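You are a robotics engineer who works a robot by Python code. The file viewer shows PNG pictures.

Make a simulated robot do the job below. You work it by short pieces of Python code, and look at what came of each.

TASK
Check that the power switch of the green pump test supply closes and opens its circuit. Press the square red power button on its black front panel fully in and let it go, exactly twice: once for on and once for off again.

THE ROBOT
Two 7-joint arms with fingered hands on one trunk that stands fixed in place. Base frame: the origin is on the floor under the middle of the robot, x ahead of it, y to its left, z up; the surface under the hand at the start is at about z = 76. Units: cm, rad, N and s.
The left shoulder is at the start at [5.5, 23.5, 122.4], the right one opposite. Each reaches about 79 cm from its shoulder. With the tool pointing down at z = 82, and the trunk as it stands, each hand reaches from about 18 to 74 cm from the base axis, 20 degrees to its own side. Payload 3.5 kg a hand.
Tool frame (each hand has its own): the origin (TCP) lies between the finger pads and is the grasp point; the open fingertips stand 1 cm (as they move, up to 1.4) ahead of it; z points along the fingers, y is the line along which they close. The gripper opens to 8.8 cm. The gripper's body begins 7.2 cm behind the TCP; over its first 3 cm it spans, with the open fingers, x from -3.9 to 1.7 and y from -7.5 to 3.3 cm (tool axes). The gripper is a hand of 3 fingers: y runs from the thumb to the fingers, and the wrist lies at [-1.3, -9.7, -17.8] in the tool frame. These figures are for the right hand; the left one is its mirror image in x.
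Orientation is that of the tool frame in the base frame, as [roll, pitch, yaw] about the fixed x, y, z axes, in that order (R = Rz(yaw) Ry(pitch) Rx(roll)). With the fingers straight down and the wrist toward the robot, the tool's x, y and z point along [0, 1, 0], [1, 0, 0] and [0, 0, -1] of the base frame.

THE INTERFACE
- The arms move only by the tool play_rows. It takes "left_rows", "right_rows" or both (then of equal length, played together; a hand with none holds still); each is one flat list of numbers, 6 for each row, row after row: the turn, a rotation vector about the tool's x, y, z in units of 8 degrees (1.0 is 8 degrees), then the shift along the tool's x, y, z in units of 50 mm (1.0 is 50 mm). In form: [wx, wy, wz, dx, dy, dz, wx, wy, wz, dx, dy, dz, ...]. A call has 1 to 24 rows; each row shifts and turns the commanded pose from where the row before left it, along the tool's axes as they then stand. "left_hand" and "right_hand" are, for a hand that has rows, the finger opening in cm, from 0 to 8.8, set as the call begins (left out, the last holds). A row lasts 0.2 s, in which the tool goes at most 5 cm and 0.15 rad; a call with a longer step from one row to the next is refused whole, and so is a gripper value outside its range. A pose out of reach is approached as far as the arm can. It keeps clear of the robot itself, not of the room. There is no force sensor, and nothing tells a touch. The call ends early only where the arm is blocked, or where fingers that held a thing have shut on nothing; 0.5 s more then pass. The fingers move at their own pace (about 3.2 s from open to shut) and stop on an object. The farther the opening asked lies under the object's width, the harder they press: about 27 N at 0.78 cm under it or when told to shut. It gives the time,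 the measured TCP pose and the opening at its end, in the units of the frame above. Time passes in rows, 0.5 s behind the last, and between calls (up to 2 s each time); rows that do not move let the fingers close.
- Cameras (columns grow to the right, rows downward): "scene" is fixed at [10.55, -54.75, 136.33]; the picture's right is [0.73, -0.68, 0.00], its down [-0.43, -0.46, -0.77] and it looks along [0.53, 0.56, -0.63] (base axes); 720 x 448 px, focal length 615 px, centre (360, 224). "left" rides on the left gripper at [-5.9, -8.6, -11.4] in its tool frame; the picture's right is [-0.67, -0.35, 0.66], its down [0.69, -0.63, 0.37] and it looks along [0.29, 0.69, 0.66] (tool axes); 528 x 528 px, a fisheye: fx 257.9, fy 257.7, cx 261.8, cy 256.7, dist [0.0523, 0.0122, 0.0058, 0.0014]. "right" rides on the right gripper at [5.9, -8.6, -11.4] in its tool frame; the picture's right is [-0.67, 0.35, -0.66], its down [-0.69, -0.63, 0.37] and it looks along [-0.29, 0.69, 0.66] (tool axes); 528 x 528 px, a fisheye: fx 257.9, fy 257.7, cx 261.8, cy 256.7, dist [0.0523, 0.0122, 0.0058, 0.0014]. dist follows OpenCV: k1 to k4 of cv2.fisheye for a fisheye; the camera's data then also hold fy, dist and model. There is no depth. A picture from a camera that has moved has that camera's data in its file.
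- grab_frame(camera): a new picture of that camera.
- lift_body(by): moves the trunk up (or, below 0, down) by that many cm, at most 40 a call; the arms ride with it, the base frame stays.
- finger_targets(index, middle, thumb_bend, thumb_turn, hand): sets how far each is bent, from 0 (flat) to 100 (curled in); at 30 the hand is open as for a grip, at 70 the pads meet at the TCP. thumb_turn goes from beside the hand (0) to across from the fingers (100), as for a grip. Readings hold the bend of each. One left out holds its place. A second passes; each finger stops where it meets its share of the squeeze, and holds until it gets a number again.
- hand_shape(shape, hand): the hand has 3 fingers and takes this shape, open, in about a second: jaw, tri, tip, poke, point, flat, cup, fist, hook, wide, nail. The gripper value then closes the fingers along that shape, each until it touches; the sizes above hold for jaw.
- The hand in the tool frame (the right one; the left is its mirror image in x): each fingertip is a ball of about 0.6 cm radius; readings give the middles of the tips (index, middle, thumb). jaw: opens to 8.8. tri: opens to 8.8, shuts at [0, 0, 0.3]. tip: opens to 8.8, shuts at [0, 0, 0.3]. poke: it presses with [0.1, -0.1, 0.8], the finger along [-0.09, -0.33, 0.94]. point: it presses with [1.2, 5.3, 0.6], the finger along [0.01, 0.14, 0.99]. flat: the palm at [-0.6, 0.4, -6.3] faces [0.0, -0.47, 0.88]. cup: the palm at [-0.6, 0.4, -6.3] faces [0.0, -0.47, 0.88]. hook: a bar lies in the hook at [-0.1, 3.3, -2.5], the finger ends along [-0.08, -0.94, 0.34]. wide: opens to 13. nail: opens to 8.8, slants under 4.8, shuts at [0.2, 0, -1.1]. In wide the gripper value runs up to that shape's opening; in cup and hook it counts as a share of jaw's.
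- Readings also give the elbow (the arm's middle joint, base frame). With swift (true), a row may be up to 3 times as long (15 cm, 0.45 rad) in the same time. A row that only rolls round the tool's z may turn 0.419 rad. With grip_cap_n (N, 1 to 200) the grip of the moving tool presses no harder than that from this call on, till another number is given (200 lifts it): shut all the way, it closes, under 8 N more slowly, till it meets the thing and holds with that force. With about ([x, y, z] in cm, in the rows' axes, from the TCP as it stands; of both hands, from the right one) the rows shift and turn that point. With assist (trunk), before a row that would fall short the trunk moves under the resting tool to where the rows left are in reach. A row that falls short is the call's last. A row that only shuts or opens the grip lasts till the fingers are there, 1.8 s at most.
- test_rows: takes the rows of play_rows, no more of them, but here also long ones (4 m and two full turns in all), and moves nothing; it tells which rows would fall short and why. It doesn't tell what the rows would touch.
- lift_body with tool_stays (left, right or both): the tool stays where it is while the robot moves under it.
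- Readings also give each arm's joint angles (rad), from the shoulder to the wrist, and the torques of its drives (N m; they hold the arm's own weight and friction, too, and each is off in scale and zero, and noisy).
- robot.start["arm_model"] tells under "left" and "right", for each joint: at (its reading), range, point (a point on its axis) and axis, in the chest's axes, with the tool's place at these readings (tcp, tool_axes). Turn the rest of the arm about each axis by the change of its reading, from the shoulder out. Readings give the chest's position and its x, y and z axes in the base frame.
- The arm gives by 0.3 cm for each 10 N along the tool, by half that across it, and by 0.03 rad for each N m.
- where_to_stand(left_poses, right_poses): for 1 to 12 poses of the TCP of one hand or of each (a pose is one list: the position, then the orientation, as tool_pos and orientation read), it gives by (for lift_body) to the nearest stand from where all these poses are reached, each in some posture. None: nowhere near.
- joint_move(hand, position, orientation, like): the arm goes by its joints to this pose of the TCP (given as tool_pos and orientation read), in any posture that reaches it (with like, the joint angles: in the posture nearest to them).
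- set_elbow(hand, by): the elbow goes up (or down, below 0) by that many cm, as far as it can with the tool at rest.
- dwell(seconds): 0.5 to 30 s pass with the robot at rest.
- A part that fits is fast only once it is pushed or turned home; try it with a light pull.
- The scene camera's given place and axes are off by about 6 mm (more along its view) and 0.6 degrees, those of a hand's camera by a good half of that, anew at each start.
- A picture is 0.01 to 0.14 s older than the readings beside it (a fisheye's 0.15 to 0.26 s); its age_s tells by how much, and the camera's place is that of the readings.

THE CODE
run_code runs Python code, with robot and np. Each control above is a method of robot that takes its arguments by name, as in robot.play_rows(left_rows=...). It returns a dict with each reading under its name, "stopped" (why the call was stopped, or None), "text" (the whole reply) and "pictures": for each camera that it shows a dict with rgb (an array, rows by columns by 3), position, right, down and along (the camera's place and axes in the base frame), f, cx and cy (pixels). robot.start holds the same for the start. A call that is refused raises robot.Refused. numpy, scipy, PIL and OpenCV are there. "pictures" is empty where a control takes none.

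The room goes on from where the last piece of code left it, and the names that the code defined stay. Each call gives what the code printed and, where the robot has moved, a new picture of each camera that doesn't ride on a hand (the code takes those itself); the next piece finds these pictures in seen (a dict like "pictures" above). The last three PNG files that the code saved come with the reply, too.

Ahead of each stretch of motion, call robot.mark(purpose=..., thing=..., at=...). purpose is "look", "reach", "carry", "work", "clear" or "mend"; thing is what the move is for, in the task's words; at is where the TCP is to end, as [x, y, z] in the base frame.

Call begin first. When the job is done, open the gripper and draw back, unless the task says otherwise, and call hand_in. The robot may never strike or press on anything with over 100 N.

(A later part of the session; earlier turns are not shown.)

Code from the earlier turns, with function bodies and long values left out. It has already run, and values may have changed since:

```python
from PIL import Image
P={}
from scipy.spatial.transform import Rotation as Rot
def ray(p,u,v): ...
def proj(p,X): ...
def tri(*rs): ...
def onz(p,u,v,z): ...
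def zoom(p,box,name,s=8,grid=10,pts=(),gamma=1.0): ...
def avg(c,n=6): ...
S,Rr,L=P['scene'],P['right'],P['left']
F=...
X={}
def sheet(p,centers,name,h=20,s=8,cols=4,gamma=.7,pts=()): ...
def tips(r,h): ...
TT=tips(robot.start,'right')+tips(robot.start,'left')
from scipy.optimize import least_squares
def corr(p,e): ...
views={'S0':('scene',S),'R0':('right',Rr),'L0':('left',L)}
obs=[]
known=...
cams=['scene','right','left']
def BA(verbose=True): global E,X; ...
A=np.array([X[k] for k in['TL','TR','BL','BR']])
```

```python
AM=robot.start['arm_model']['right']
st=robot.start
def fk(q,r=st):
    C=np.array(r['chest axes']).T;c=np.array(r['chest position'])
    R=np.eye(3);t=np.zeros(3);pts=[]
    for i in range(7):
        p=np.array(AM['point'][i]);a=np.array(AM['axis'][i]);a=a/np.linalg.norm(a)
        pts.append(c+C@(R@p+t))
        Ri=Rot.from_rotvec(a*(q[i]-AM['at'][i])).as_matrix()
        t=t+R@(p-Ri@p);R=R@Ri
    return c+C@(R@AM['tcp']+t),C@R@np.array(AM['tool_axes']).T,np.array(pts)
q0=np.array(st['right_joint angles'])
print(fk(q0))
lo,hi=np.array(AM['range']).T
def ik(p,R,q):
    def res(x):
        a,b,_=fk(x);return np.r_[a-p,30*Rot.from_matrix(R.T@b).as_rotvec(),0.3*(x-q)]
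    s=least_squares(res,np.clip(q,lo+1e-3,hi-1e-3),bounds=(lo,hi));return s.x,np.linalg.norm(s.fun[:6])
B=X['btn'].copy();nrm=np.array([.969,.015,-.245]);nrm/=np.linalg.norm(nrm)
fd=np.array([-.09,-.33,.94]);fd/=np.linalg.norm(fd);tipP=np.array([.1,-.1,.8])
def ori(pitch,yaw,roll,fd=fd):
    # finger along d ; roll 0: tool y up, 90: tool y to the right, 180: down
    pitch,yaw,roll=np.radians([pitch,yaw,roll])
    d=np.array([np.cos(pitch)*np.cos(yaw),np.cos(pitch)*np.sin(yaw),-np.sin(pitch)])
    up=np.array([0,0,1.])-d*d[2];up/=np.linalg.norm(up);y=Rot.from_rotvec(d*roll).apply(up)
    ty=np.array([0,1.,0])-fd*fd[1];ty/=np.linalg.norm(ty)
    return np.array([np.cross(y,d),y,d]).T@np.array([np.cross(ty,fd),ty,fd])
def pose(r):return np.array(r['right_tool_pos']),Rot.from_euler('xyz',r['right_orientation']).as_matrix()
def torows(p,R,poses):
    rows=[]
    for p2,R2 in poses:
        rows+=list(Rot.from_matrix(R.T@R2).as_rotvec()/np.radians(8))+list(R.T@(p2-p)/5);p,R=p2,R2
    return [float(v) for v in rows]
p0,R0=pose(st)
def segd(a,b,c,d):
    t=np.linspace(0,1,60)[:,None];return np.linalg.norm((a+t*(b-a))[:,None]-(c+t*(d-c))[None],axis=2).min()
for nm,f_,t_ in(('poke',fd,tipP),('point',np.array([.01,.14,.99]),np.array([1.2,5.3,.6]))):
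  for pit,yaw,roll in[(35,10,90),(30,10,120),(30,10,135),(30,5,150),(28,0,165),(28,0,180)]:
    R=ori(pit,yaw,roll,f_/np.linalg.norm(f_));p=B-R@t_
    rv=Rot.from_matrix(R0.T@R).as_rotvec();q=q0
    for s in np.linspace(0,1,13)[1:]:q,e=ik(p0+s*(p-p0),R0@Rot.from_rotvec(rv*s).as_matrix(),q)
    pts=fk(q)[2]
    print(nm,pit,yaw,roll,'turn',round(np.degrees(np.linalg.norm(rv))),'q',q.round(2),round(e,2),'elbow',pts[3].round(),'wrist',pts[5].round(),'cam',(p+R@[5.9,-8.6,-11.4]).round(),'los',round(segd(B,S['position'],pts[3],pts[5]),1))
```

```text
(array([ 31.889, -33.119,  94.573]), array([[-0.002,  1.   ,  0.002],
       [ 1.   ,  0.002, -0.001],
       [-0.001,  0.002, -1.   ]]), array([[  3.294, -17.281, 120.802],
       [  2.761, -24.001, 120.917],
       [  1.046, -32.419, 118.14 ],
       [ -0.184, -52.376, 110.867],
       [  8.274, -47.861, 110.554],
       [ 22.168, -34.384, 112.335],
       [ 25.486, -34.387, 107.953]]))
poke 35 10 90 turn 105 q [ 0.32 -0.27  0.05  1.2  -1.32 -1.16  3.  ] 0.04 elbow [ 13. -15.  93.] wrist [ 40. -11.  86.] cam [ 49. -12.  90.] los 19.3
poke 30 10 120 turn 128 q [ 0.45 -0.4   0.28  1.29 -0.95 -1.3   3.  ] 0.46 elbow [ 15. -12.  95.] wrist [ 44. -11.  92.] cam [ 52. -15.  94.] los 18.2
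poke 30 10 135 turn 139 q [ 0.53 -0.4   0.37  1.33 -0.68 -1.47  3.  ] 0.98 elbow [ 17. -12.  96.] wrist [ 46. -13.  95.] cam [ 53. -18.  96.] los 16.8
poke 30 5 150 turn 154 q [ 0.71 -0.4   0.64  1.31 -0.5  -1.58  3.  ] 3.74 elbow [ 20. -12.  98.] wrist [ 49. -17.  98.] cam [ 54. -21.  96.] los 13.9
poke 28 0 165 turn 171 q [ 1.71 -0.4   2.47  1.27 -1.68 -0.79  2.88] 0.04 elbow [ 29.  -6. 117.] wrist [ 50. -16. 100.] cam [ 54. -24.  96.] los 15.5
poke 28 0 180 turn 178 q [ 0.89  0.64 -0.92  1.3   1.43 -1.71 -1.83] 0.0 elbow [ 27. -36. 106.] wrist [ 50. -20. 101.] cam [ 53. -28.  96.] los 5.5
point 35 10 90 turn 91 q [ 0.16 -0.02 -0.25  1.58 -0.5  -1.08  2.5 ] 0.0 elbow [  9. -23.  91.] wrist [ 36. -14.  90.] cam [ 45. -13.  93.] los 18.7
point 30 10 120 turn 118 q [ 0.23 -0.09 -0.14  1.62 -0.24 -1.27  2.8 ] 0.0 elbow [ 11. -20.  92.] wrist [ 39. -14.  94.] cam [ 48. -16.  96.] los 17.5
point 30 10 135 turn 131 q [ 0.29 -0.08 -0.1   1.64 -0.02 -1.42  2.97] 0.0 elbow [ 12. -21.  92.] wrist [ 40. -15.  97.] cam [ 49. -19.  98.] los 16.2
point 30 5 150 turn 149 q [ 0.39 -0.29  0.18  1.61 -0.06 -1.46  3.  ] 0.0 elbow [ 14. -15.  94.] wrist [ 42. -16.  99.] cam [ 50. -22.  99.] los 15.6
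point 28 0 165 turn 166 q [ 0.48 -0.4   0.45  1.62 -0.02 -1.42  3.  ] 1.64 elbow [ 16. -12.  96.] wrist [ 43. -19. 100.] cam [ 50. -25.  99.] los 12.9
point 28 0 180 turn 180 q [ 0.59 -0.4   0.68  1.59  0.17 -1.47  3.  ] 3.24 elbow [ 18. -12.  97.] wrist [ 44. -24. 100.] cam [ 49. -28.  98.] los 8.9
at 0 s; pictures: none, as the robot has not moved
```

```python
for nm,f_,t_ in(('poke',fd,tipP),('point',np.array([.01,.14,.99]),np.array([1.2,5.3,.6]))):
  for pit,yaw,roll in[(32,0,-75),(32,0,-90),(30,0,-105),(30,0,-120),(30,0,-135),(30,0,-150),(30,-5,-165),(30,-10,-175)]:
    R=ori(pit,yaw,roll,f_/np.linalg.norm(f_));p=B-R@t_
    rv=Rot.from_matrix(R0.T@R).as_rotvec();q=q0
    for s in np.linspace(0,1,13)[1:]:q,e=ik(p0+s*(p-p0),R0@Rot.from_rotvec(rv*s).as_matrix(),q)
    pts=fk(q)[2]
    print(nm,pit,yaw,roll,'turn',round(np.degrees(np.linalg.norm(rv))),'q',q.round(2),round(e,2),'elbow',pts[3].round(),'wrist',pts[5].round(),'cam',(p+R@[5.9,-8.6,-11.4]).round(),'los',round(segd(B,S['position'],pts[3],pts[5]),1),round(segd(B,S['position'],p+R@[-1,-2,-8],pts[5]),1))
Rc=corr(Rr,E['right']);Sc=corr(S,E['scene'])
for n,u in dict(cyl1=(183,258),cyl2=(222,294),mm1=(118,180),mm2=(83,139),mm3=(8,272),pumpA=(163,176),pumpB=(179,202)).items():print(n,onz(Rc,*u,76),onz(Rc,*u,79))
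zoom(S,(440,285,475,315),'s.png',28,5,gamma=.8)
```

```text
poke 32 0 -75 turn 102 q [ 0.64  0.86 -1.05  1.07 -0.17  0.86 -0.25] 0.0 elbow [ 20. -43. 104.] wrist [ 43. -38.  87.] cam [ 44. -34.  79.] los 10.1 2.5
poke 32 0 -90 turn 111 q [ 0.88  0.95 -1.43  1.12 -0.05  0.8  -0.3 ] 0.0 elbow [ 24. -44. 109.] wrist [ 46. -38.  91.] cam [ 46. -35.  82.] los 6.3 1.3
poke 30 0 -105 turn 122 q [ 1.16  0.96 -1.84  1.18  0.14  0.73 -0.43] 0.0 elbow [ 28. -42. 114.] wrist [ 47. -37.  94.] cam [ 47. -36.  84.] los 0.6 0.5
poke 30 0 -120 turn 133 q [ 0.65  0.78 -0.67  1.21  2.04 -1.12 -2.17] 0.0 elbow [ 22. -42. 104.] wrist [ 49. -35.  97.] cam [ 49. -36.  87.] los 3.0 1.2
poke 30 0 -135 turn 144 q [ 0.73  0.76 -0.72  1.24  1.85 -1.26 -2.05] 0.0 elbow [ 23. -41. 105.] wrist [ 50. -32.  99.] cam [ 51. -35.  90.] los 0.5 2.5
poke 30 0 -150 turn 155 q [ 0.79  0.73 -0.77  1.26  1.7  -1.42 -1.96] 0.0 elbow [ 25. -40. 105.] wrist [ 51. -28. 100.] cam [ 52. -33.  92.] los 1.7 3.6
poke 30 -5 -165 turn 162 q [ 0.85  0.67 -0.83  1.27  1.55 -1.59 -1.79] 0.0 elbow [ 27. -38. 105.] wrist [ 51. -24. 101.] cam [ 53. -30.  94.] los 4.0 4.9
poke 30 -10 -175 turn 165 q [ 0.89  0.62 -0.88  1.24  1.49 -1.71 -1.68] 0.0 elbow [ 28. -36. 106.] wrist [ 52. -20. 101.] cam [ 53. -28.  95.] los 5.4 5.9
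point 32 0 -75 turn 88 q [ 0.38  0.92 -0.75  1.49 -0.06  0.03 -0.1 ] 0.0 elbow [ 14. -46. 103.] wrist [ 38. -36.  91.] cam [ 40. -34.  81.] los 8.4 3.4
point 32 0 -90 turn 100 q [ 0.58  1.04 -1.02  1.53  0.17 -0.03 -0.32] 0.0 elbow [ 18. -47. 107.] wrist [ 40. -35.  93.] cam [ 42. -35.  84.] los 5.4 2.0
point 30 0 -105 turn 114 q [ 0.75  1.1  -1.21  1.57  0.37 -0.11 -0.58] 0.0 elbow [ 20. -47. 110.] wrist [ 41. -34.  96.] cam [ 43. -36.  86.] los 2.9 0.7
point 30 0 -120 turn 127 q [ 0.89  1.11 -1.34  1.6   0.76 -0.25 -1.03] 0.01 elbow [ 22. -47. 113.] wrist [ 42. -33.  98.] cam [ 45. -36.  89.] los 0.0 0.4
point 30 0 -135 turn 140 q [ 0.85  1.06 -1.18  1.62  1.02 -0.55 -1.41] 0.01 elbow [ 23. -46. 111.] wrist [ 43. -30. 100.] cam [ 47. -35.  92.] los 1.0 2.8
point 30 0 -150 turn 153 q [ 0.83  0.99 -1.09  1.63  1.05 -0.83 -1.55] 0.0 elbow [ 23. -45. 110.] wrist [ 44. -27. 101.] cam [ 48. -33.  95.] los 2.2 4.2
point 30 -5 -165 turn 163 q [ 0.86  0.9  -1.08  1.64  0.99 -1.13 -1.5 ] 0.0 elbow [ 25. -43. 109.] wrist [ 44. -23. 102.] cam [ 49. -30.  97.] los 3.6 6.0
point 30 -10 -175 turn 167 q [ 0.9   0.82 -1.1   1.62  0.98 -1.33 -1.44] 0.0 elbow [ 26. -41. 108.] wrist [ 45. -20. 102.] cam [ 49. -28.  98.] los 4.4 7.2
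cyl1 [ 43.19  -29.972  76.   ] [ 41.202 -29.706  79.   ]
cyl2 [ 43.211 -37.42   76.   ] [ 41.221 -36.396  79.   ]
mm1 [ 44.728 -16.02   76.   ] [ 42.584 -17.174  79.   ]
mm2 [45.199 -7.763 76.   ] [43.007 -9.757 79.   ]
mm3 [ 26.792 -16.863  76.   ] [ 26.473 -17.931  79.   ]
pumpA [ 51.213 -19.274  76.   ] [ 48.409 -20.097  79.   ]
pumpB [ 49.827 -23.961  76.   ] [ 47.164 -24.307  79.   ]
at 0 s; pictures: s.png
```

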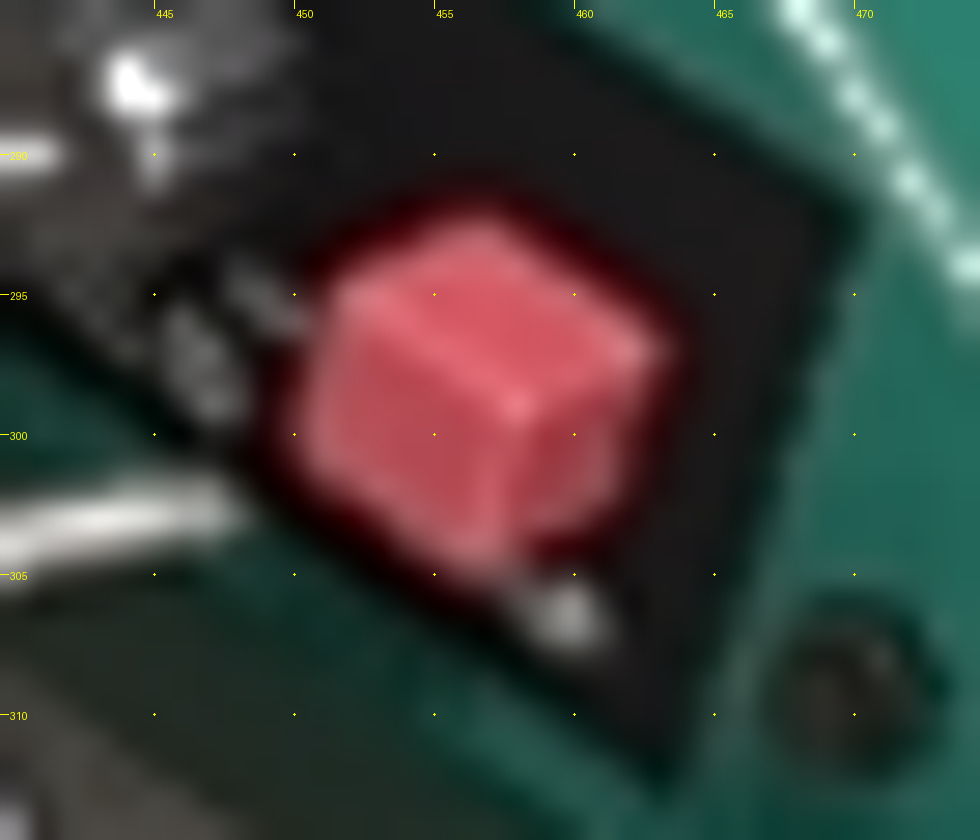

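```python
Rp=ori(30,3,-125)
dfin=Rp@fd
pre=B-4.5*dfin-Rp@tipP
robot.mark(purpose='reach',thing='square red power button',at=[float(v) for v in pre])
r=robot.hand_shape(shape='poke',hand='right');print(r['text'])
R1=avg('right',3);Image.fromarray((255*(R1['rgb']/255)**.75).astype(np.uint8)).resize((1056,1056),Image.LANCZOS).save('r.png')
p0,R0=pose(r)
rv=Rot.from_matrix(R0.T@Rp).as_rotvec()
N=20
v=np.minimum(1,np.minimum(np.arange(1,N+1),np.arange(N,0,-1))/3.);ss=np.cumsum(v)/v.sum()
ctrl=pre-dfin*10
path=[((1-s)**2*p0+2*s*(1-s)*ctrl+s*s*pre,R0@Rot.from_rotvec(rv*s).as_matrix()) for s in ss]
rows=torows(p0,R0,path)
q=np.array(r['right_joint angles'])
for p,R in path:
    q,e=ik(p,R,q);pts=fk(q)[2];print(p.round(1),'cam',(p+R@[5.9,-8.6,-11.4]).round(),'wr',pts[5].round(),'el',pts[3].round(),q.round(2))
print(np.linalg.norm(np.reshape(rows,(-1,6))[:,:3],axis=1).max()*np.radians(8))
print(robot.test_rows(right_rows=torows(p0,R0,path+[(B-Rp@tipP,Rp),(B+nrm-Rp@tipP,Rp)]))['text'])
```

```text
clock: 1.6
left_tool_pos: [57.61, 4.17, 98.7]
left_orientation: [-3.139, 0.001, 1.572]
left_opening: 8.75
left_shape: jaw
left_bend: [30.0, 30.0, 30.0, 97.0]
left_fingertips: [[-0.45, 4.91, 0.25], [0.94, 4.97, 0.27], [-0.01, -5.0, 0.11]]
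left_joint angles: [1.529, 0.637, -1.414, 1.529, 1.337, -1.44, 1.782]
left_joint torques: [16.41, 4.63, 6.39, -0.23, -0.67, -0.37, 0.34]
left_elbow: [34.68, 30.55, 121.44]
right_tool_pos: [31.97, -33.26, 94.29]
right_orientation: [-3.141, -0.002, 1.573]
right_opening: 0.03
right_shape: poke
right_bend: [65.0, 89.0, 100.0, 94.0]
right_fingertips: [[0.07, 0.54, 0.41], [-0.77, -0.17, -3.37], [0.89, 0.13, -3.15]]
right_joint angles: [-0.276, 1.222, 0.073, 2.513, 1.105, -1.426, 1.241]
right_joint torques: [1.87, 7.59, 3.56, 2.22, -0.14, -0.07, -0.01]
right_elbow: [0.17, -52.11, 110.88]
trunk travel left (down, up): [-28.5, 16.9]
chest position: [-0.44, -0.12, 121.0]
chest axes: [[0.9968, 0.0001, -0.0795], [0.0, 1.0, 0.0012], [0.0795, -0.0012, 0.9968]]
[ 32.4 -32.9  94.1] cam [ 23. -27. 105.] wr [ 23. -34. 112.] el [  0. -52. 110.] [-0.26  1.21  0.04  2.5   1.08 -1.39  1.19]
[ 33.2 -32.2  93.7] cam [ 23. -27. 104.] wr [ 23. -34. 111.] el [  1. -52. 110.] [-0.22  1.2  -0.01  2.48  1.04 -1.35  1.09]
[ 34.3 -31.3  93. ] cam [ 24. -27. 103.] wr [ 24. -34. 110.] el [  2. -52. 109.] [-0.17  1.18 -0.08  2.45  0.99 -1.28  0.95]
[ 35.5 -30.4  92.4] cam [ 24. -27. 102.] wr [ 25. -33. 109.] el [  3. -52. 109.] [-0.12  1.17 -0.14  2.42  0.95 -1.2   0.8 ]
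[ 36.7 -29.5  91.8] cam [ 24. -27. 101.] wr [ 26. -33. 108.] el [  4. -52. 108.] [-0.07  1.17 -0.2   2.38  0.93 -1.12  0.65]
[ 37.8 -28.7  91.2] cam [ 25. -28. 100.] wr [ 27. -33. 107.] el [  5. -51. 108.] [-0.02  1.17 -0.26  2.34  0.92 -1.04  0.49]
[ 38.9 -28.   90.5] cam [ 26. -28.  99.] wr [ 28. -33. 107.] el [  6. -51. 108.] [ 0.03  1.18 -0.32  2.29  0.93 -0.95  0.33]
[ 40.1 -27.3  89.9] cam [ 27. -29.  98.] wr [ 29. -33. 106.] el [  7. -51. 108.] [ 0.09  1.19 -0.39  2.24  0.95 -0.87  0.15]
[ 41.2 -26.6  89.3] cam [ 28. -29.  96.] wr [ 30. -33. 105.] el [  8. -51. 109.] [ 0.15  1.2  -0.47  2.19  1.   -0.78 -0.03]
[ 42.2 -26.1  88.7] cam [ 29. -30.  96.] wr [ 31. -33. 104.] el [ 10. -51. 109.] [ 0.23  1.21 -0.54  2.13  1.07 -0.71 -0.23]
[ 43.3 -25.5  88.1] cam [ 30. -31.  95.] wr [ 33. -33. 104.] el [ 11. -51. 110.] [ 0.3   1.22 -0.63  2.07  1.17 -0.64 -0.46]
[ 44.4 -25.1  87.6] cam [ 32. -32.  94.] wr [ 34. -34. 103.] el [ 13. -51. 110.] [ 0.37  1.21 -0.7   2.    1.3  -0.61 -0.71]
[ 45.4 -24.6  87. ] cam [ 34. -33.  93.] wr [ 36. -34. 102.] el [ 14. -50. 110.] [ 0.43  1.19 -0.74  1.94  1.46 -0.61 -0.97]
[ 46.5 -24.3  86.4] cam [ 36. -33.  92.] wr [ 38. -34. 102.] el [ 15. -50. 109.] [ 0.46  1.15 -0.75  1.86  1.61 -0.66 -1.23]
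[ 47.5 -24.   85.8] cam [ 38. -34.  92.] wr [ 39. -34. 101.] el [ 16. -49. 108.] [ 0.49  1.11 -0.74  1.79  1.74 -0.73 -1.45]
[ 48.5 -23.7  85.2] cam [ 40. -35.  91.] wr [ 41. -34. 101.] el [ 17. -48. 108.] [ 0.52  1.06 -0.74  1.71  1.84 -0.83 -1.63]
[ 49.5 -23.6  84.7] cam [ 42. -35.  91.] wr [ 43. -34. 100.] el [ 18. -47. 107.] [ 0.55  1.02 -0.74  1.63  1.92 -0.92 -1.8 ]
[ 50.5 -23.4  84.1] cam [ 44. -36.  91.] wr [ 44. -34. 100.] el [ 19. -46. 106.] [ 0.59  0.97 -0.74  1.54  1.98 -1.02 -1.94]
[ 51.1 -23.4  83.7] cam [ 46. -36.  90.] wr [ 45. -34. 100.] el [ 20. -45. 106.] [ 0.61  0.94 -0.74  1.48  2.01 -1.08 -2.03]
[ 51.4 -23.3  83.5] cam [ 46. -36.  90.] wr [ 46. -34. 100.] el [ 20. -45. 106.] [ 0.63  0.93 -0.74  1.46  2.02 -1.11 -2.08]
0.13500585213450336
every row is in reach
right fingertips at the last pose, as now bent (base frame): [[56.2, -22.6, 80.6], [54.5, -23.6, 84.1], [53.7, -24.4, 82.8]]
at 2 s; pictures: scene, r.png
```

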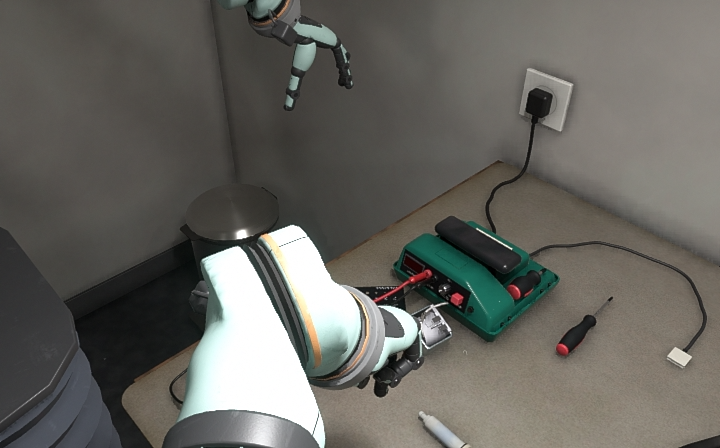

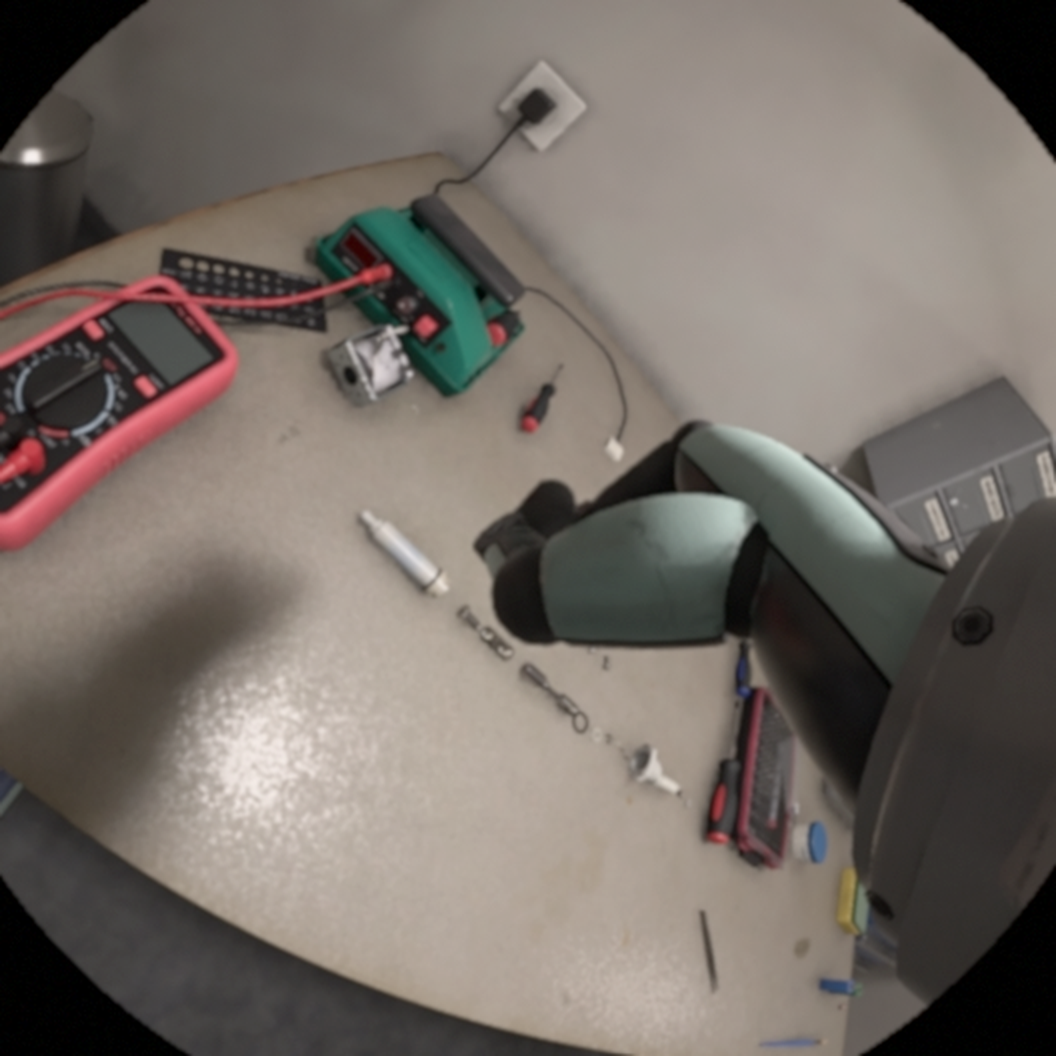

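```python
g=robot.grab_frame(camera='right');print(g['text'])
R1=avg('right',3);S1=avg('scene',3)
rr=g if 'right_fingertips' in g else r
T1=tips(rr,'right');p0,R0=pose(rr)
pp=T1+[p0+R0@tipP]
zoom(R1,(215,215,345,335),'r.png',8,pts=[proj(corr(R1,E['right']),t) for t in pp],gamma=.6)
zoom(S1,(340,290,470,410),'s.png',8,pts=[proj(corr(S1,E['scene']),t) for t in pp],gamma=.6)
print([proj(corr(R1,E['right']),t) for t in pp],[proj(corr(S1,E['scene']),t) for t in pp])
```

```text
taken
[array([251.905, 300.234]), array([305.394, 302.37 ]), array([282.921, 277.992]), array([243.499, 309.311])] [array([379.593, 390.722]), array([381.787, 372.678]), array([369.703, 359.942]), array([373.713, 397.809])]
at 2 s; pictures: r.png, s.png
```

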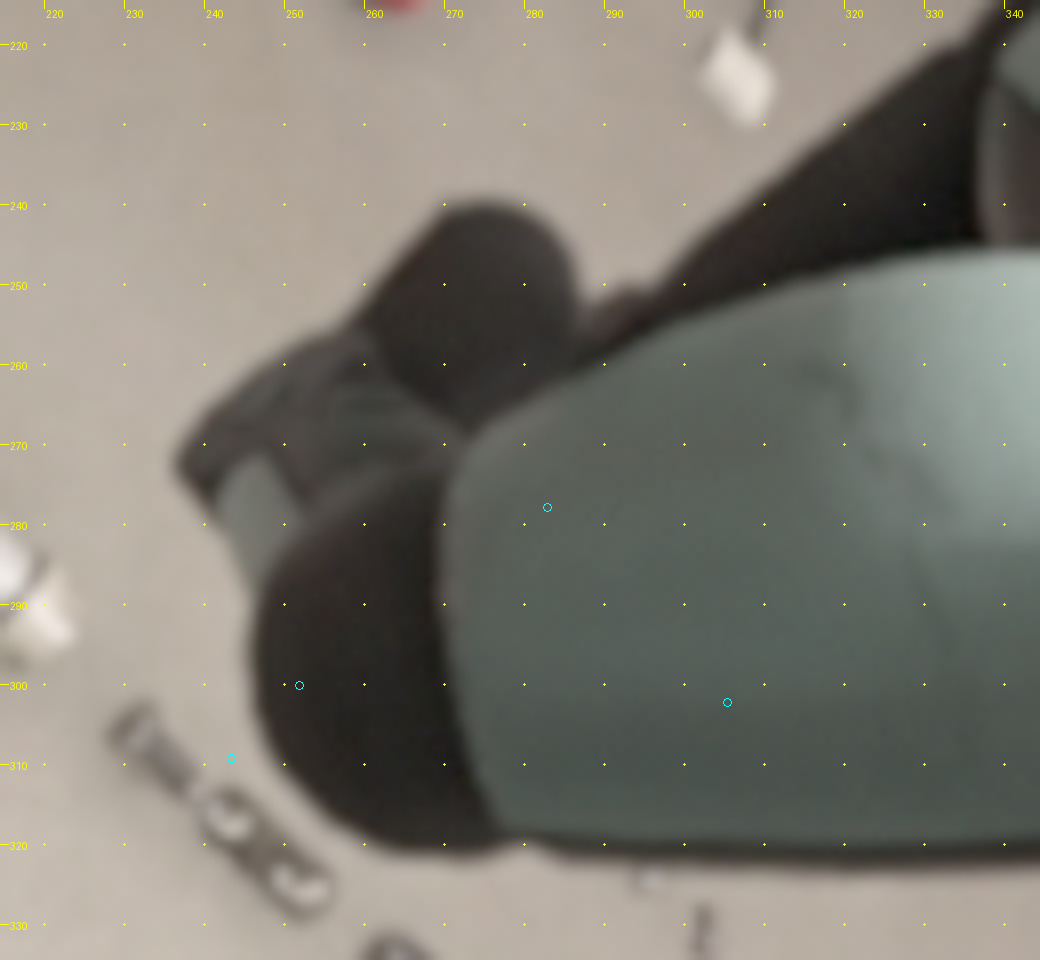

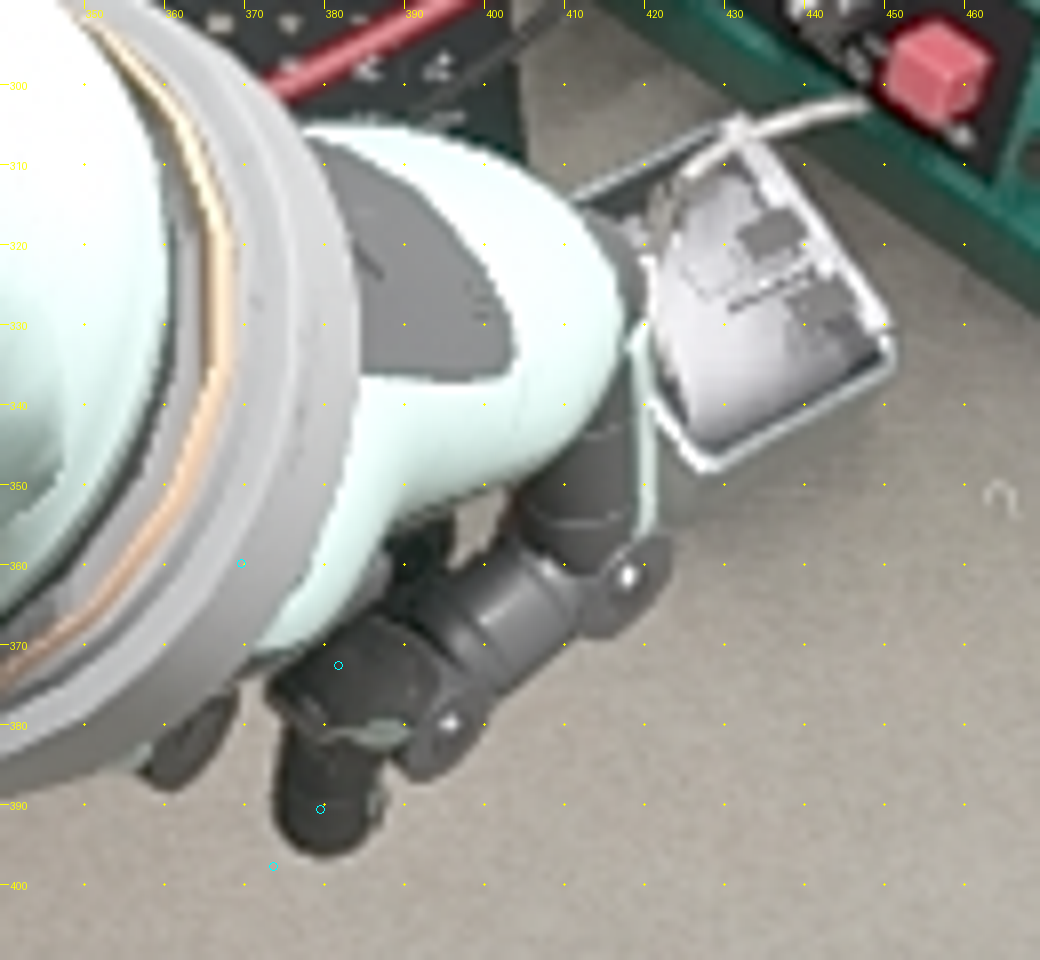

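```python
cb=np.array(r['right_fingertips'][0])
print('pump near corner',tri(ray(Sc,427,348),ray(Rc,187,199)))
known.append((T1[0],'S0',(380,390.2),0.7))
pre=B-0.55*nrm-3.2*dfin-Rp@cb
ctrl=pre-dfin*10
path=[((1-s)**2*p0+2*s*(1-s)*ctrl+s*s*pre,R0@Rot.from_rotvec(rv*s).as_matrix()) for s in ss]
rows=torows(p0,R0,path)
t=robot.test_rows(right_rows=rows)['text'];print(t)
assert t.startswith('every row')
robot.mark(purpose='reach',thing='square red power button',at=[float(v) for v in pre])
r=robot.play_rows(right_rows=rows);print(r['text'])
cmd=pre.copy()
print(pre,pose(r)[0],Rot.from_matrix(Rp.T@pose(r)[1]).as_rotvec())
R2=avg('right');L2=avg('left');S2=avg('scene')
T2=tips(r,'right');print(T2)
Image.fromarray((255*(R2['rgb']/255)**.75).astype(np.uint8)).resize((1056,1056),Image.LANCZOS).save('r.png')
c=corr(R2,E['right']);u,v=proj(c,B).astype(int)
zoom(R2,(u-60,v-60,u+60,v+60),'rz.png',9,pts=[proj(c,X[k]) for k in X]+[proj(c,T2[0])],gamma=.7)
zoom(L2,(385,100,528,275),'l.png',5,gamma=.7)
```

```text
pump near corner (array([ 49.441, -24.619,  78.106]), [0.0, 0.0])
every row is in reach
right fingertips at the last pose, as now bent (base frame): [[52.5, -23.2, 82.5], [50.9, -24.1, 86.0], [50.1, -24.9, 84.7]]
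clock: 6.2
left_tool_pos: [57.61, 4.17, 98.71]
left_orientation: [-3.139, 0.001, 1.572]
left_opening: 8.75
left_shape: jaw
left_bend: [30.0, 30.0, 30.0, 97.0]
left_fingertips: [[-0.45, 4.91, 0.25], [0.94, 4.97, 0.27], [-0.01, -5.0, 0.11]]
left_joint angles: [1.529, 0.639, -1.415, 1.534, 1.335, -1.443, 1.787]
left_joint torques: [16.01, 4.8, 6.56, -0.63, -0.63, -0.32, 0.27]
left_elbow: [34.54, 31.04, 121.59]
right_tool_pos: [52.87, -23.73, 83.05]
right_orientation: [-2.734, 0.7, -2.192]
right_opening: 0.03
right_shape: poke
right_bend: [71.0, 93.0, 100.0, 100.0]
right_fingertips: [[0.22, 0.05, 0.26], [-0.85, -0.28, -3.91], [0.53, -0.31, -3.37]]
right_joint angles: [0.688, 0.939, -0.82, 1.396, 2.079, -1.077, -2.135]
right_joint torques: [9.37, 6.78, 4.4, 2.08, 0.33, -0.02, -0.07]
right_elbow: [21.34, -44.92, 106.9]
right joints allow a turn about the tool's z of: [3.491, -4.363]
trunk travel left (down, up): [-28.5, 16.9]
chest position: [-0.29, -0.23, 121.0]
chest axes: [[0.9968, 0.0001, -0.0803], [0.0, 1.0, 0.001], [0.0803, -0.0009, 0.9968]]
[ 52.652 -23.691  82.937] [ 52.87 -23.73  83.05] [-0.002  0.002 -0.001]
[array([ 52.915, -23.765,  82.711]), array([ 50.81 , -24.388,  86.428]), array([ 50.573, -25.133,  85.169])]
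at 6 s; pictures: scene, r.png, rz.png, l.png
```

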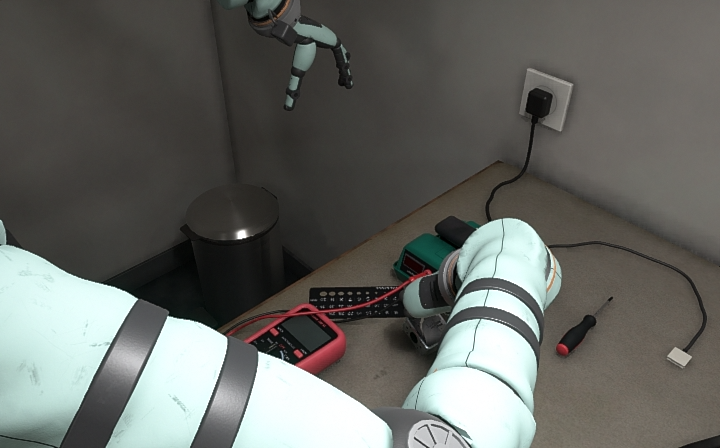

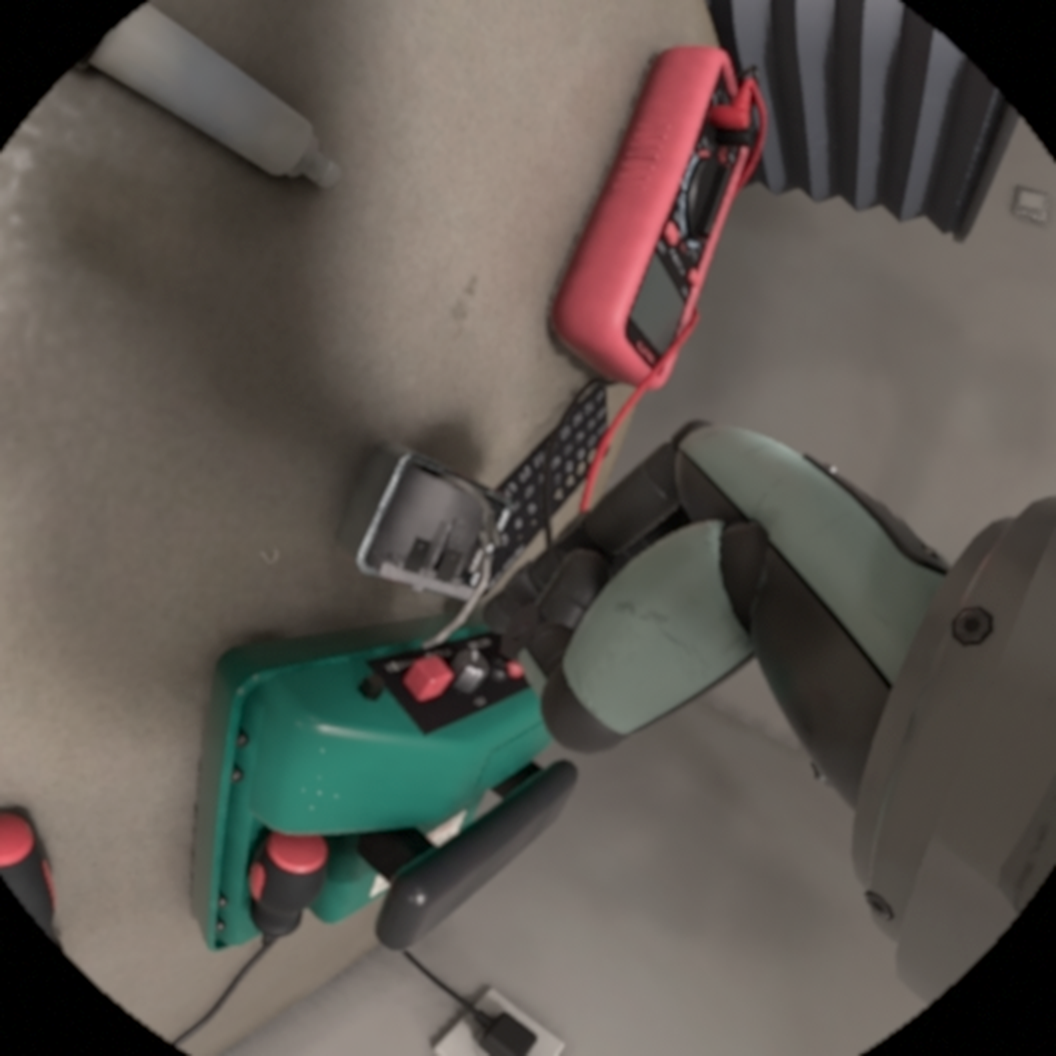

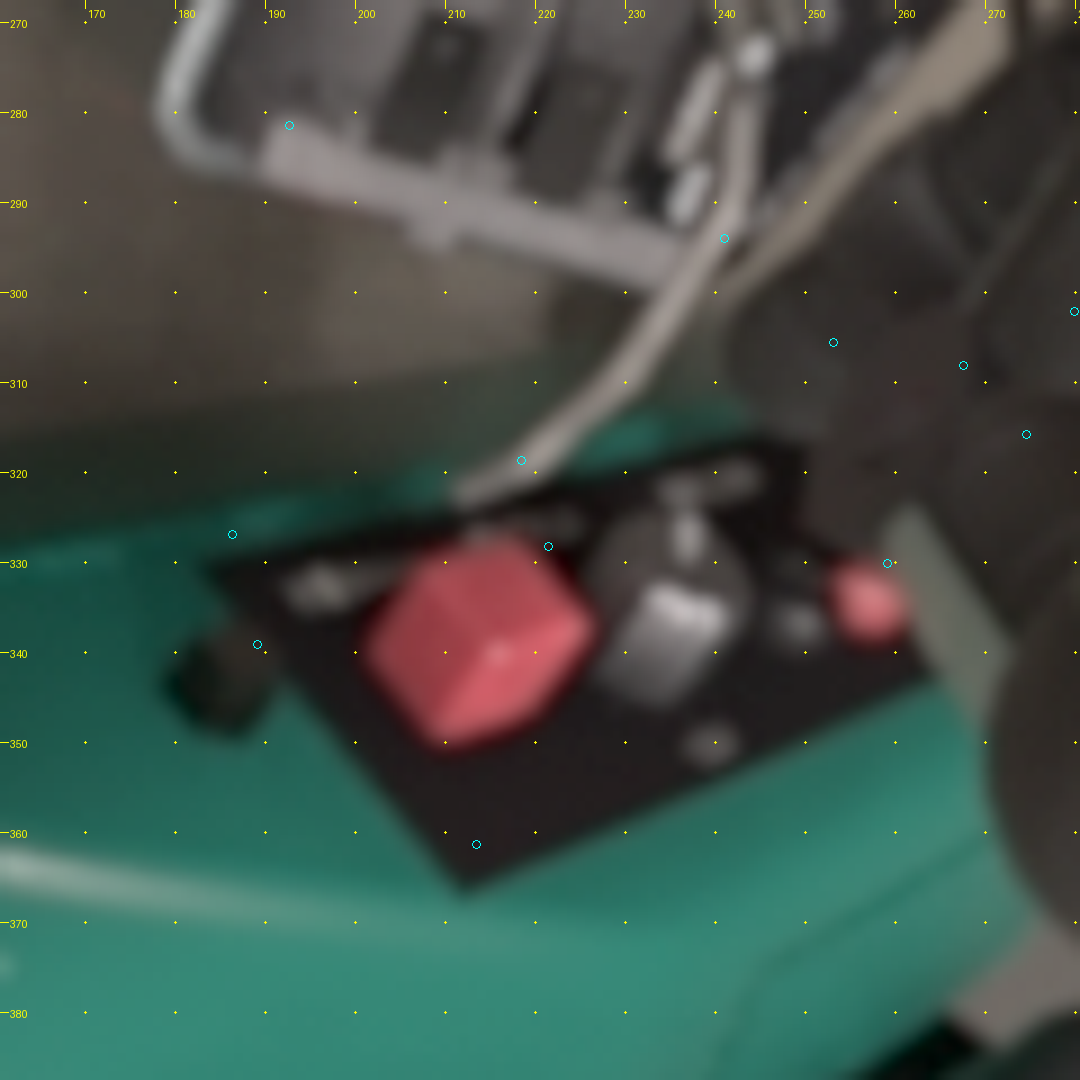

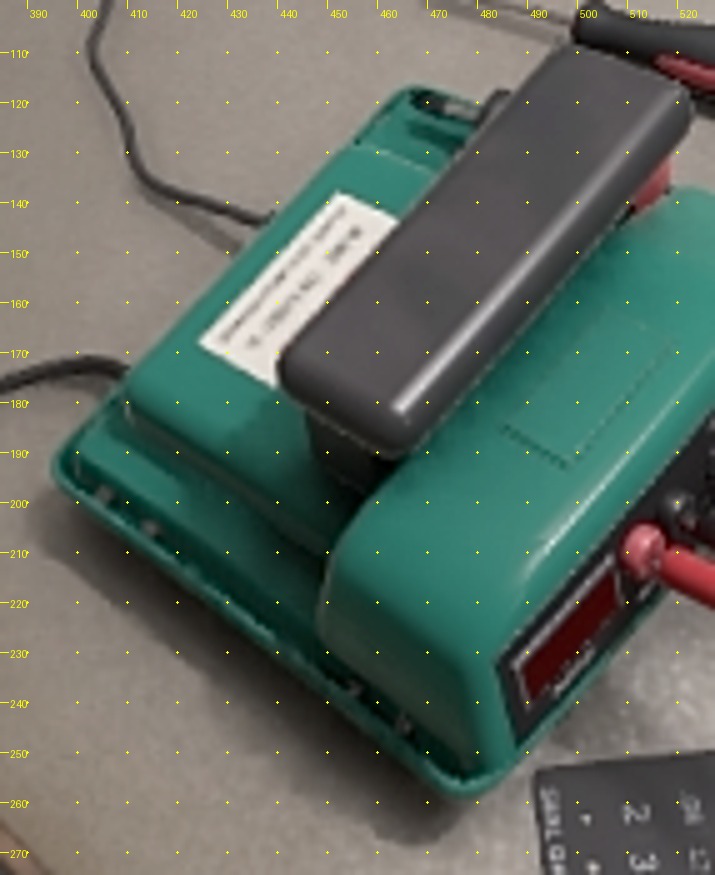

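```python
ps,Rs=pose(st)
Mc=Rs.T@np.array([Rr['right'],Rr['down'],Rr['along']]).T;tc=Rs.T@(Rr['position']-ps)
def toolfromcam(p):
    R=np.array([p['right'],p['down'],p['along']]).T@np.linalg.inv(Mc);return p['position']-R@tc,R
R3=avg('right',8)
for p in(R1,R2,R3):
    a,b=toolfromcam(p);print(p['position'],a,Rot.from_matrix(Rp.T@b).as_rotvec())
print(tc,cmd)
a,b=toolfromcam(R3);cb=np.array(r['right_fingertips'][0])
c=corr(R3,E['right'])
zoom(R3,(175,285,275,375),'rz.png',12,5,pts=[proj(c,X[k]) for k in X]+[proj(c,a+b@cb)],gamma=.55)
sheet(R3,[(148,426),(8,418),(243,500),(222,508),(275,508),(135,277),(163,85)],'r.png',pts=[proj(c,X[k]) for k in X])
sheet(Rr,[(183,258),(248,166)],'r0.png')
```

```text
[ 23.58 -27.57 105.61] [ 31.981 -33.268  94.287] [0.678 0.741 2.213]
[ 47.77 -36.62  89.66] [ 52.828 -23.982  82.88 ] [-0.002  0.    -0.001]
[ 47.77 -36.62  89.66] [ 52.828 -23.982  82.88 ] [-0.002  0.    -0.001]
[  5.729  -8.404 -11.305] [ 52.652 -23.691  82.937]
at 6 s; pictures: r.png, t.png, r0.png
```

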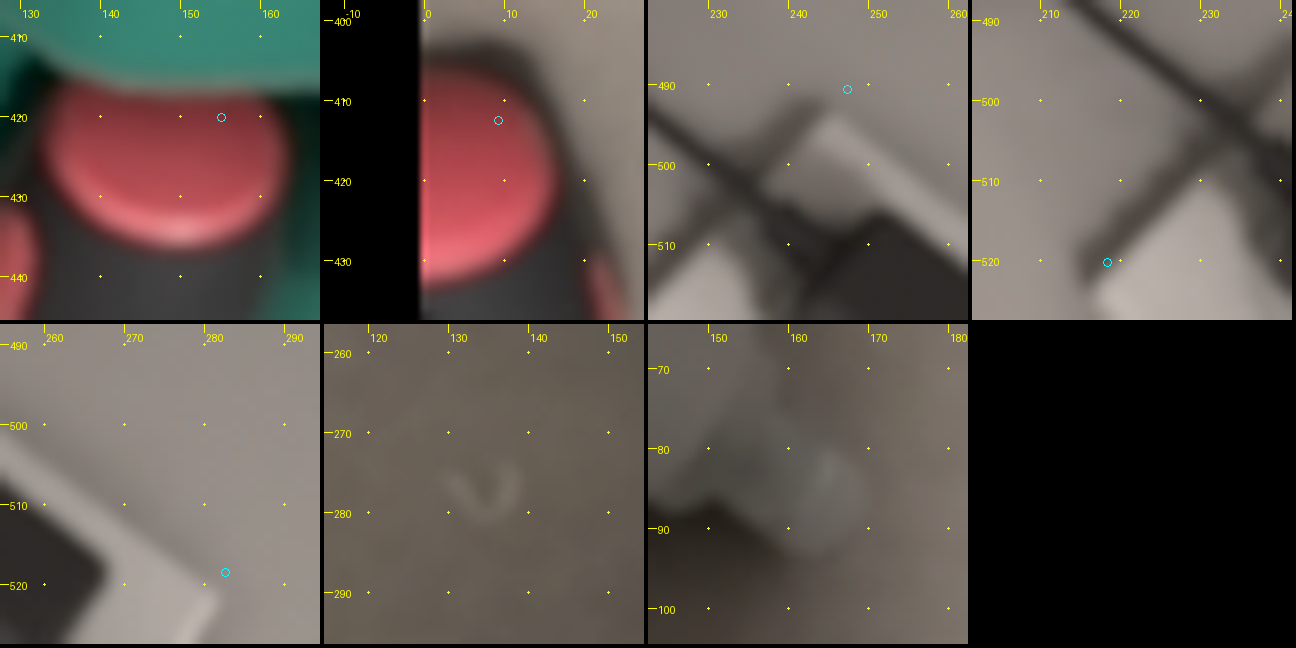

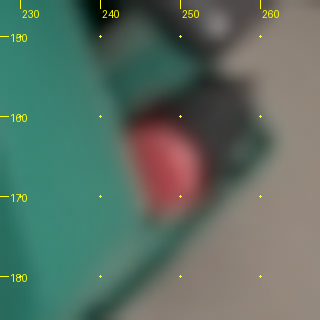

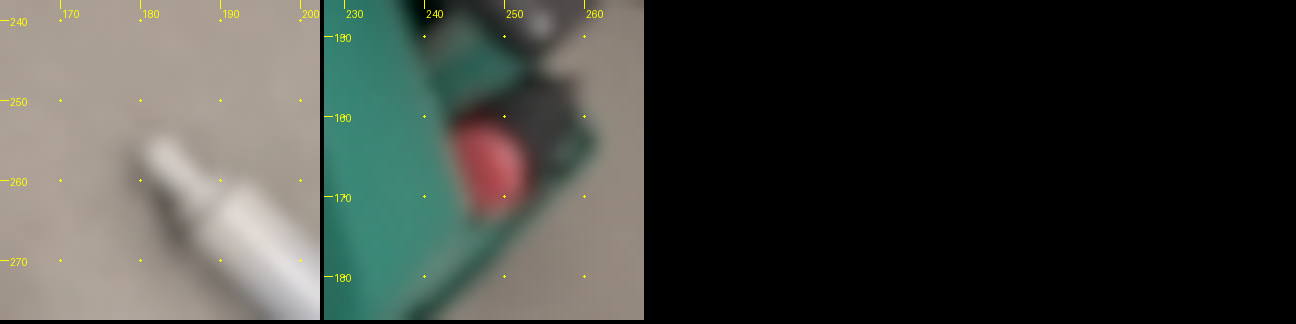

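```python
import io
def zoomim(p,box,s=8,grid=10,pts=(),gamma=1.0):
    class Bf(io.BytesIO): name='x.bmp'
    f=Bf();zoom(p,box,f,s,grid,pts,gamma);f.seek(0);return Image.open(f).copy()
def sheet2(items,name,h=20,s=8,cols=4,gamma=.7):
    ims=[zoomim(p,(u-h,v-h,u+h,v+h),s,10,(),gamma) for p,u,v in items]
    w=2*h*s;o=Image.new('RGB',(cols*(w+4),((len(ims)+cols-1)//cols)*(w+4)))
    for i,m in enumerate(ims):o.paste(m,((i%cols)*(w+4),(i//cols)*(w+4)))
    o.save(name)
sheet2([(S,464,351),(S,425,418),(S,378,375),(Rr,144,217),(R3,232,150),(S2,315,335),(Rr,95,185),(R3,322,150),(S2,290,325),(Rr,70,160),(S2,302,352),(R3,335,125),(R3,335,165),(R3,118,378),(S,505,322),(R3,160,395)],'sh.png')
zoom(R3,(175,285,275,375),'rz.png',12,5,pts=[proj(c,pose(r)[0]+pose(r)[1]@cb)],gamma=.55)
print(L2['position'],pose(r)[1].T@(R3['position']-pose(r)[0]))
```

```text
[ 49.35  -1.93 110.15] [  6.029  -8.519 -11.267]
at 6 s; pictures: sh.png, rz.png
```

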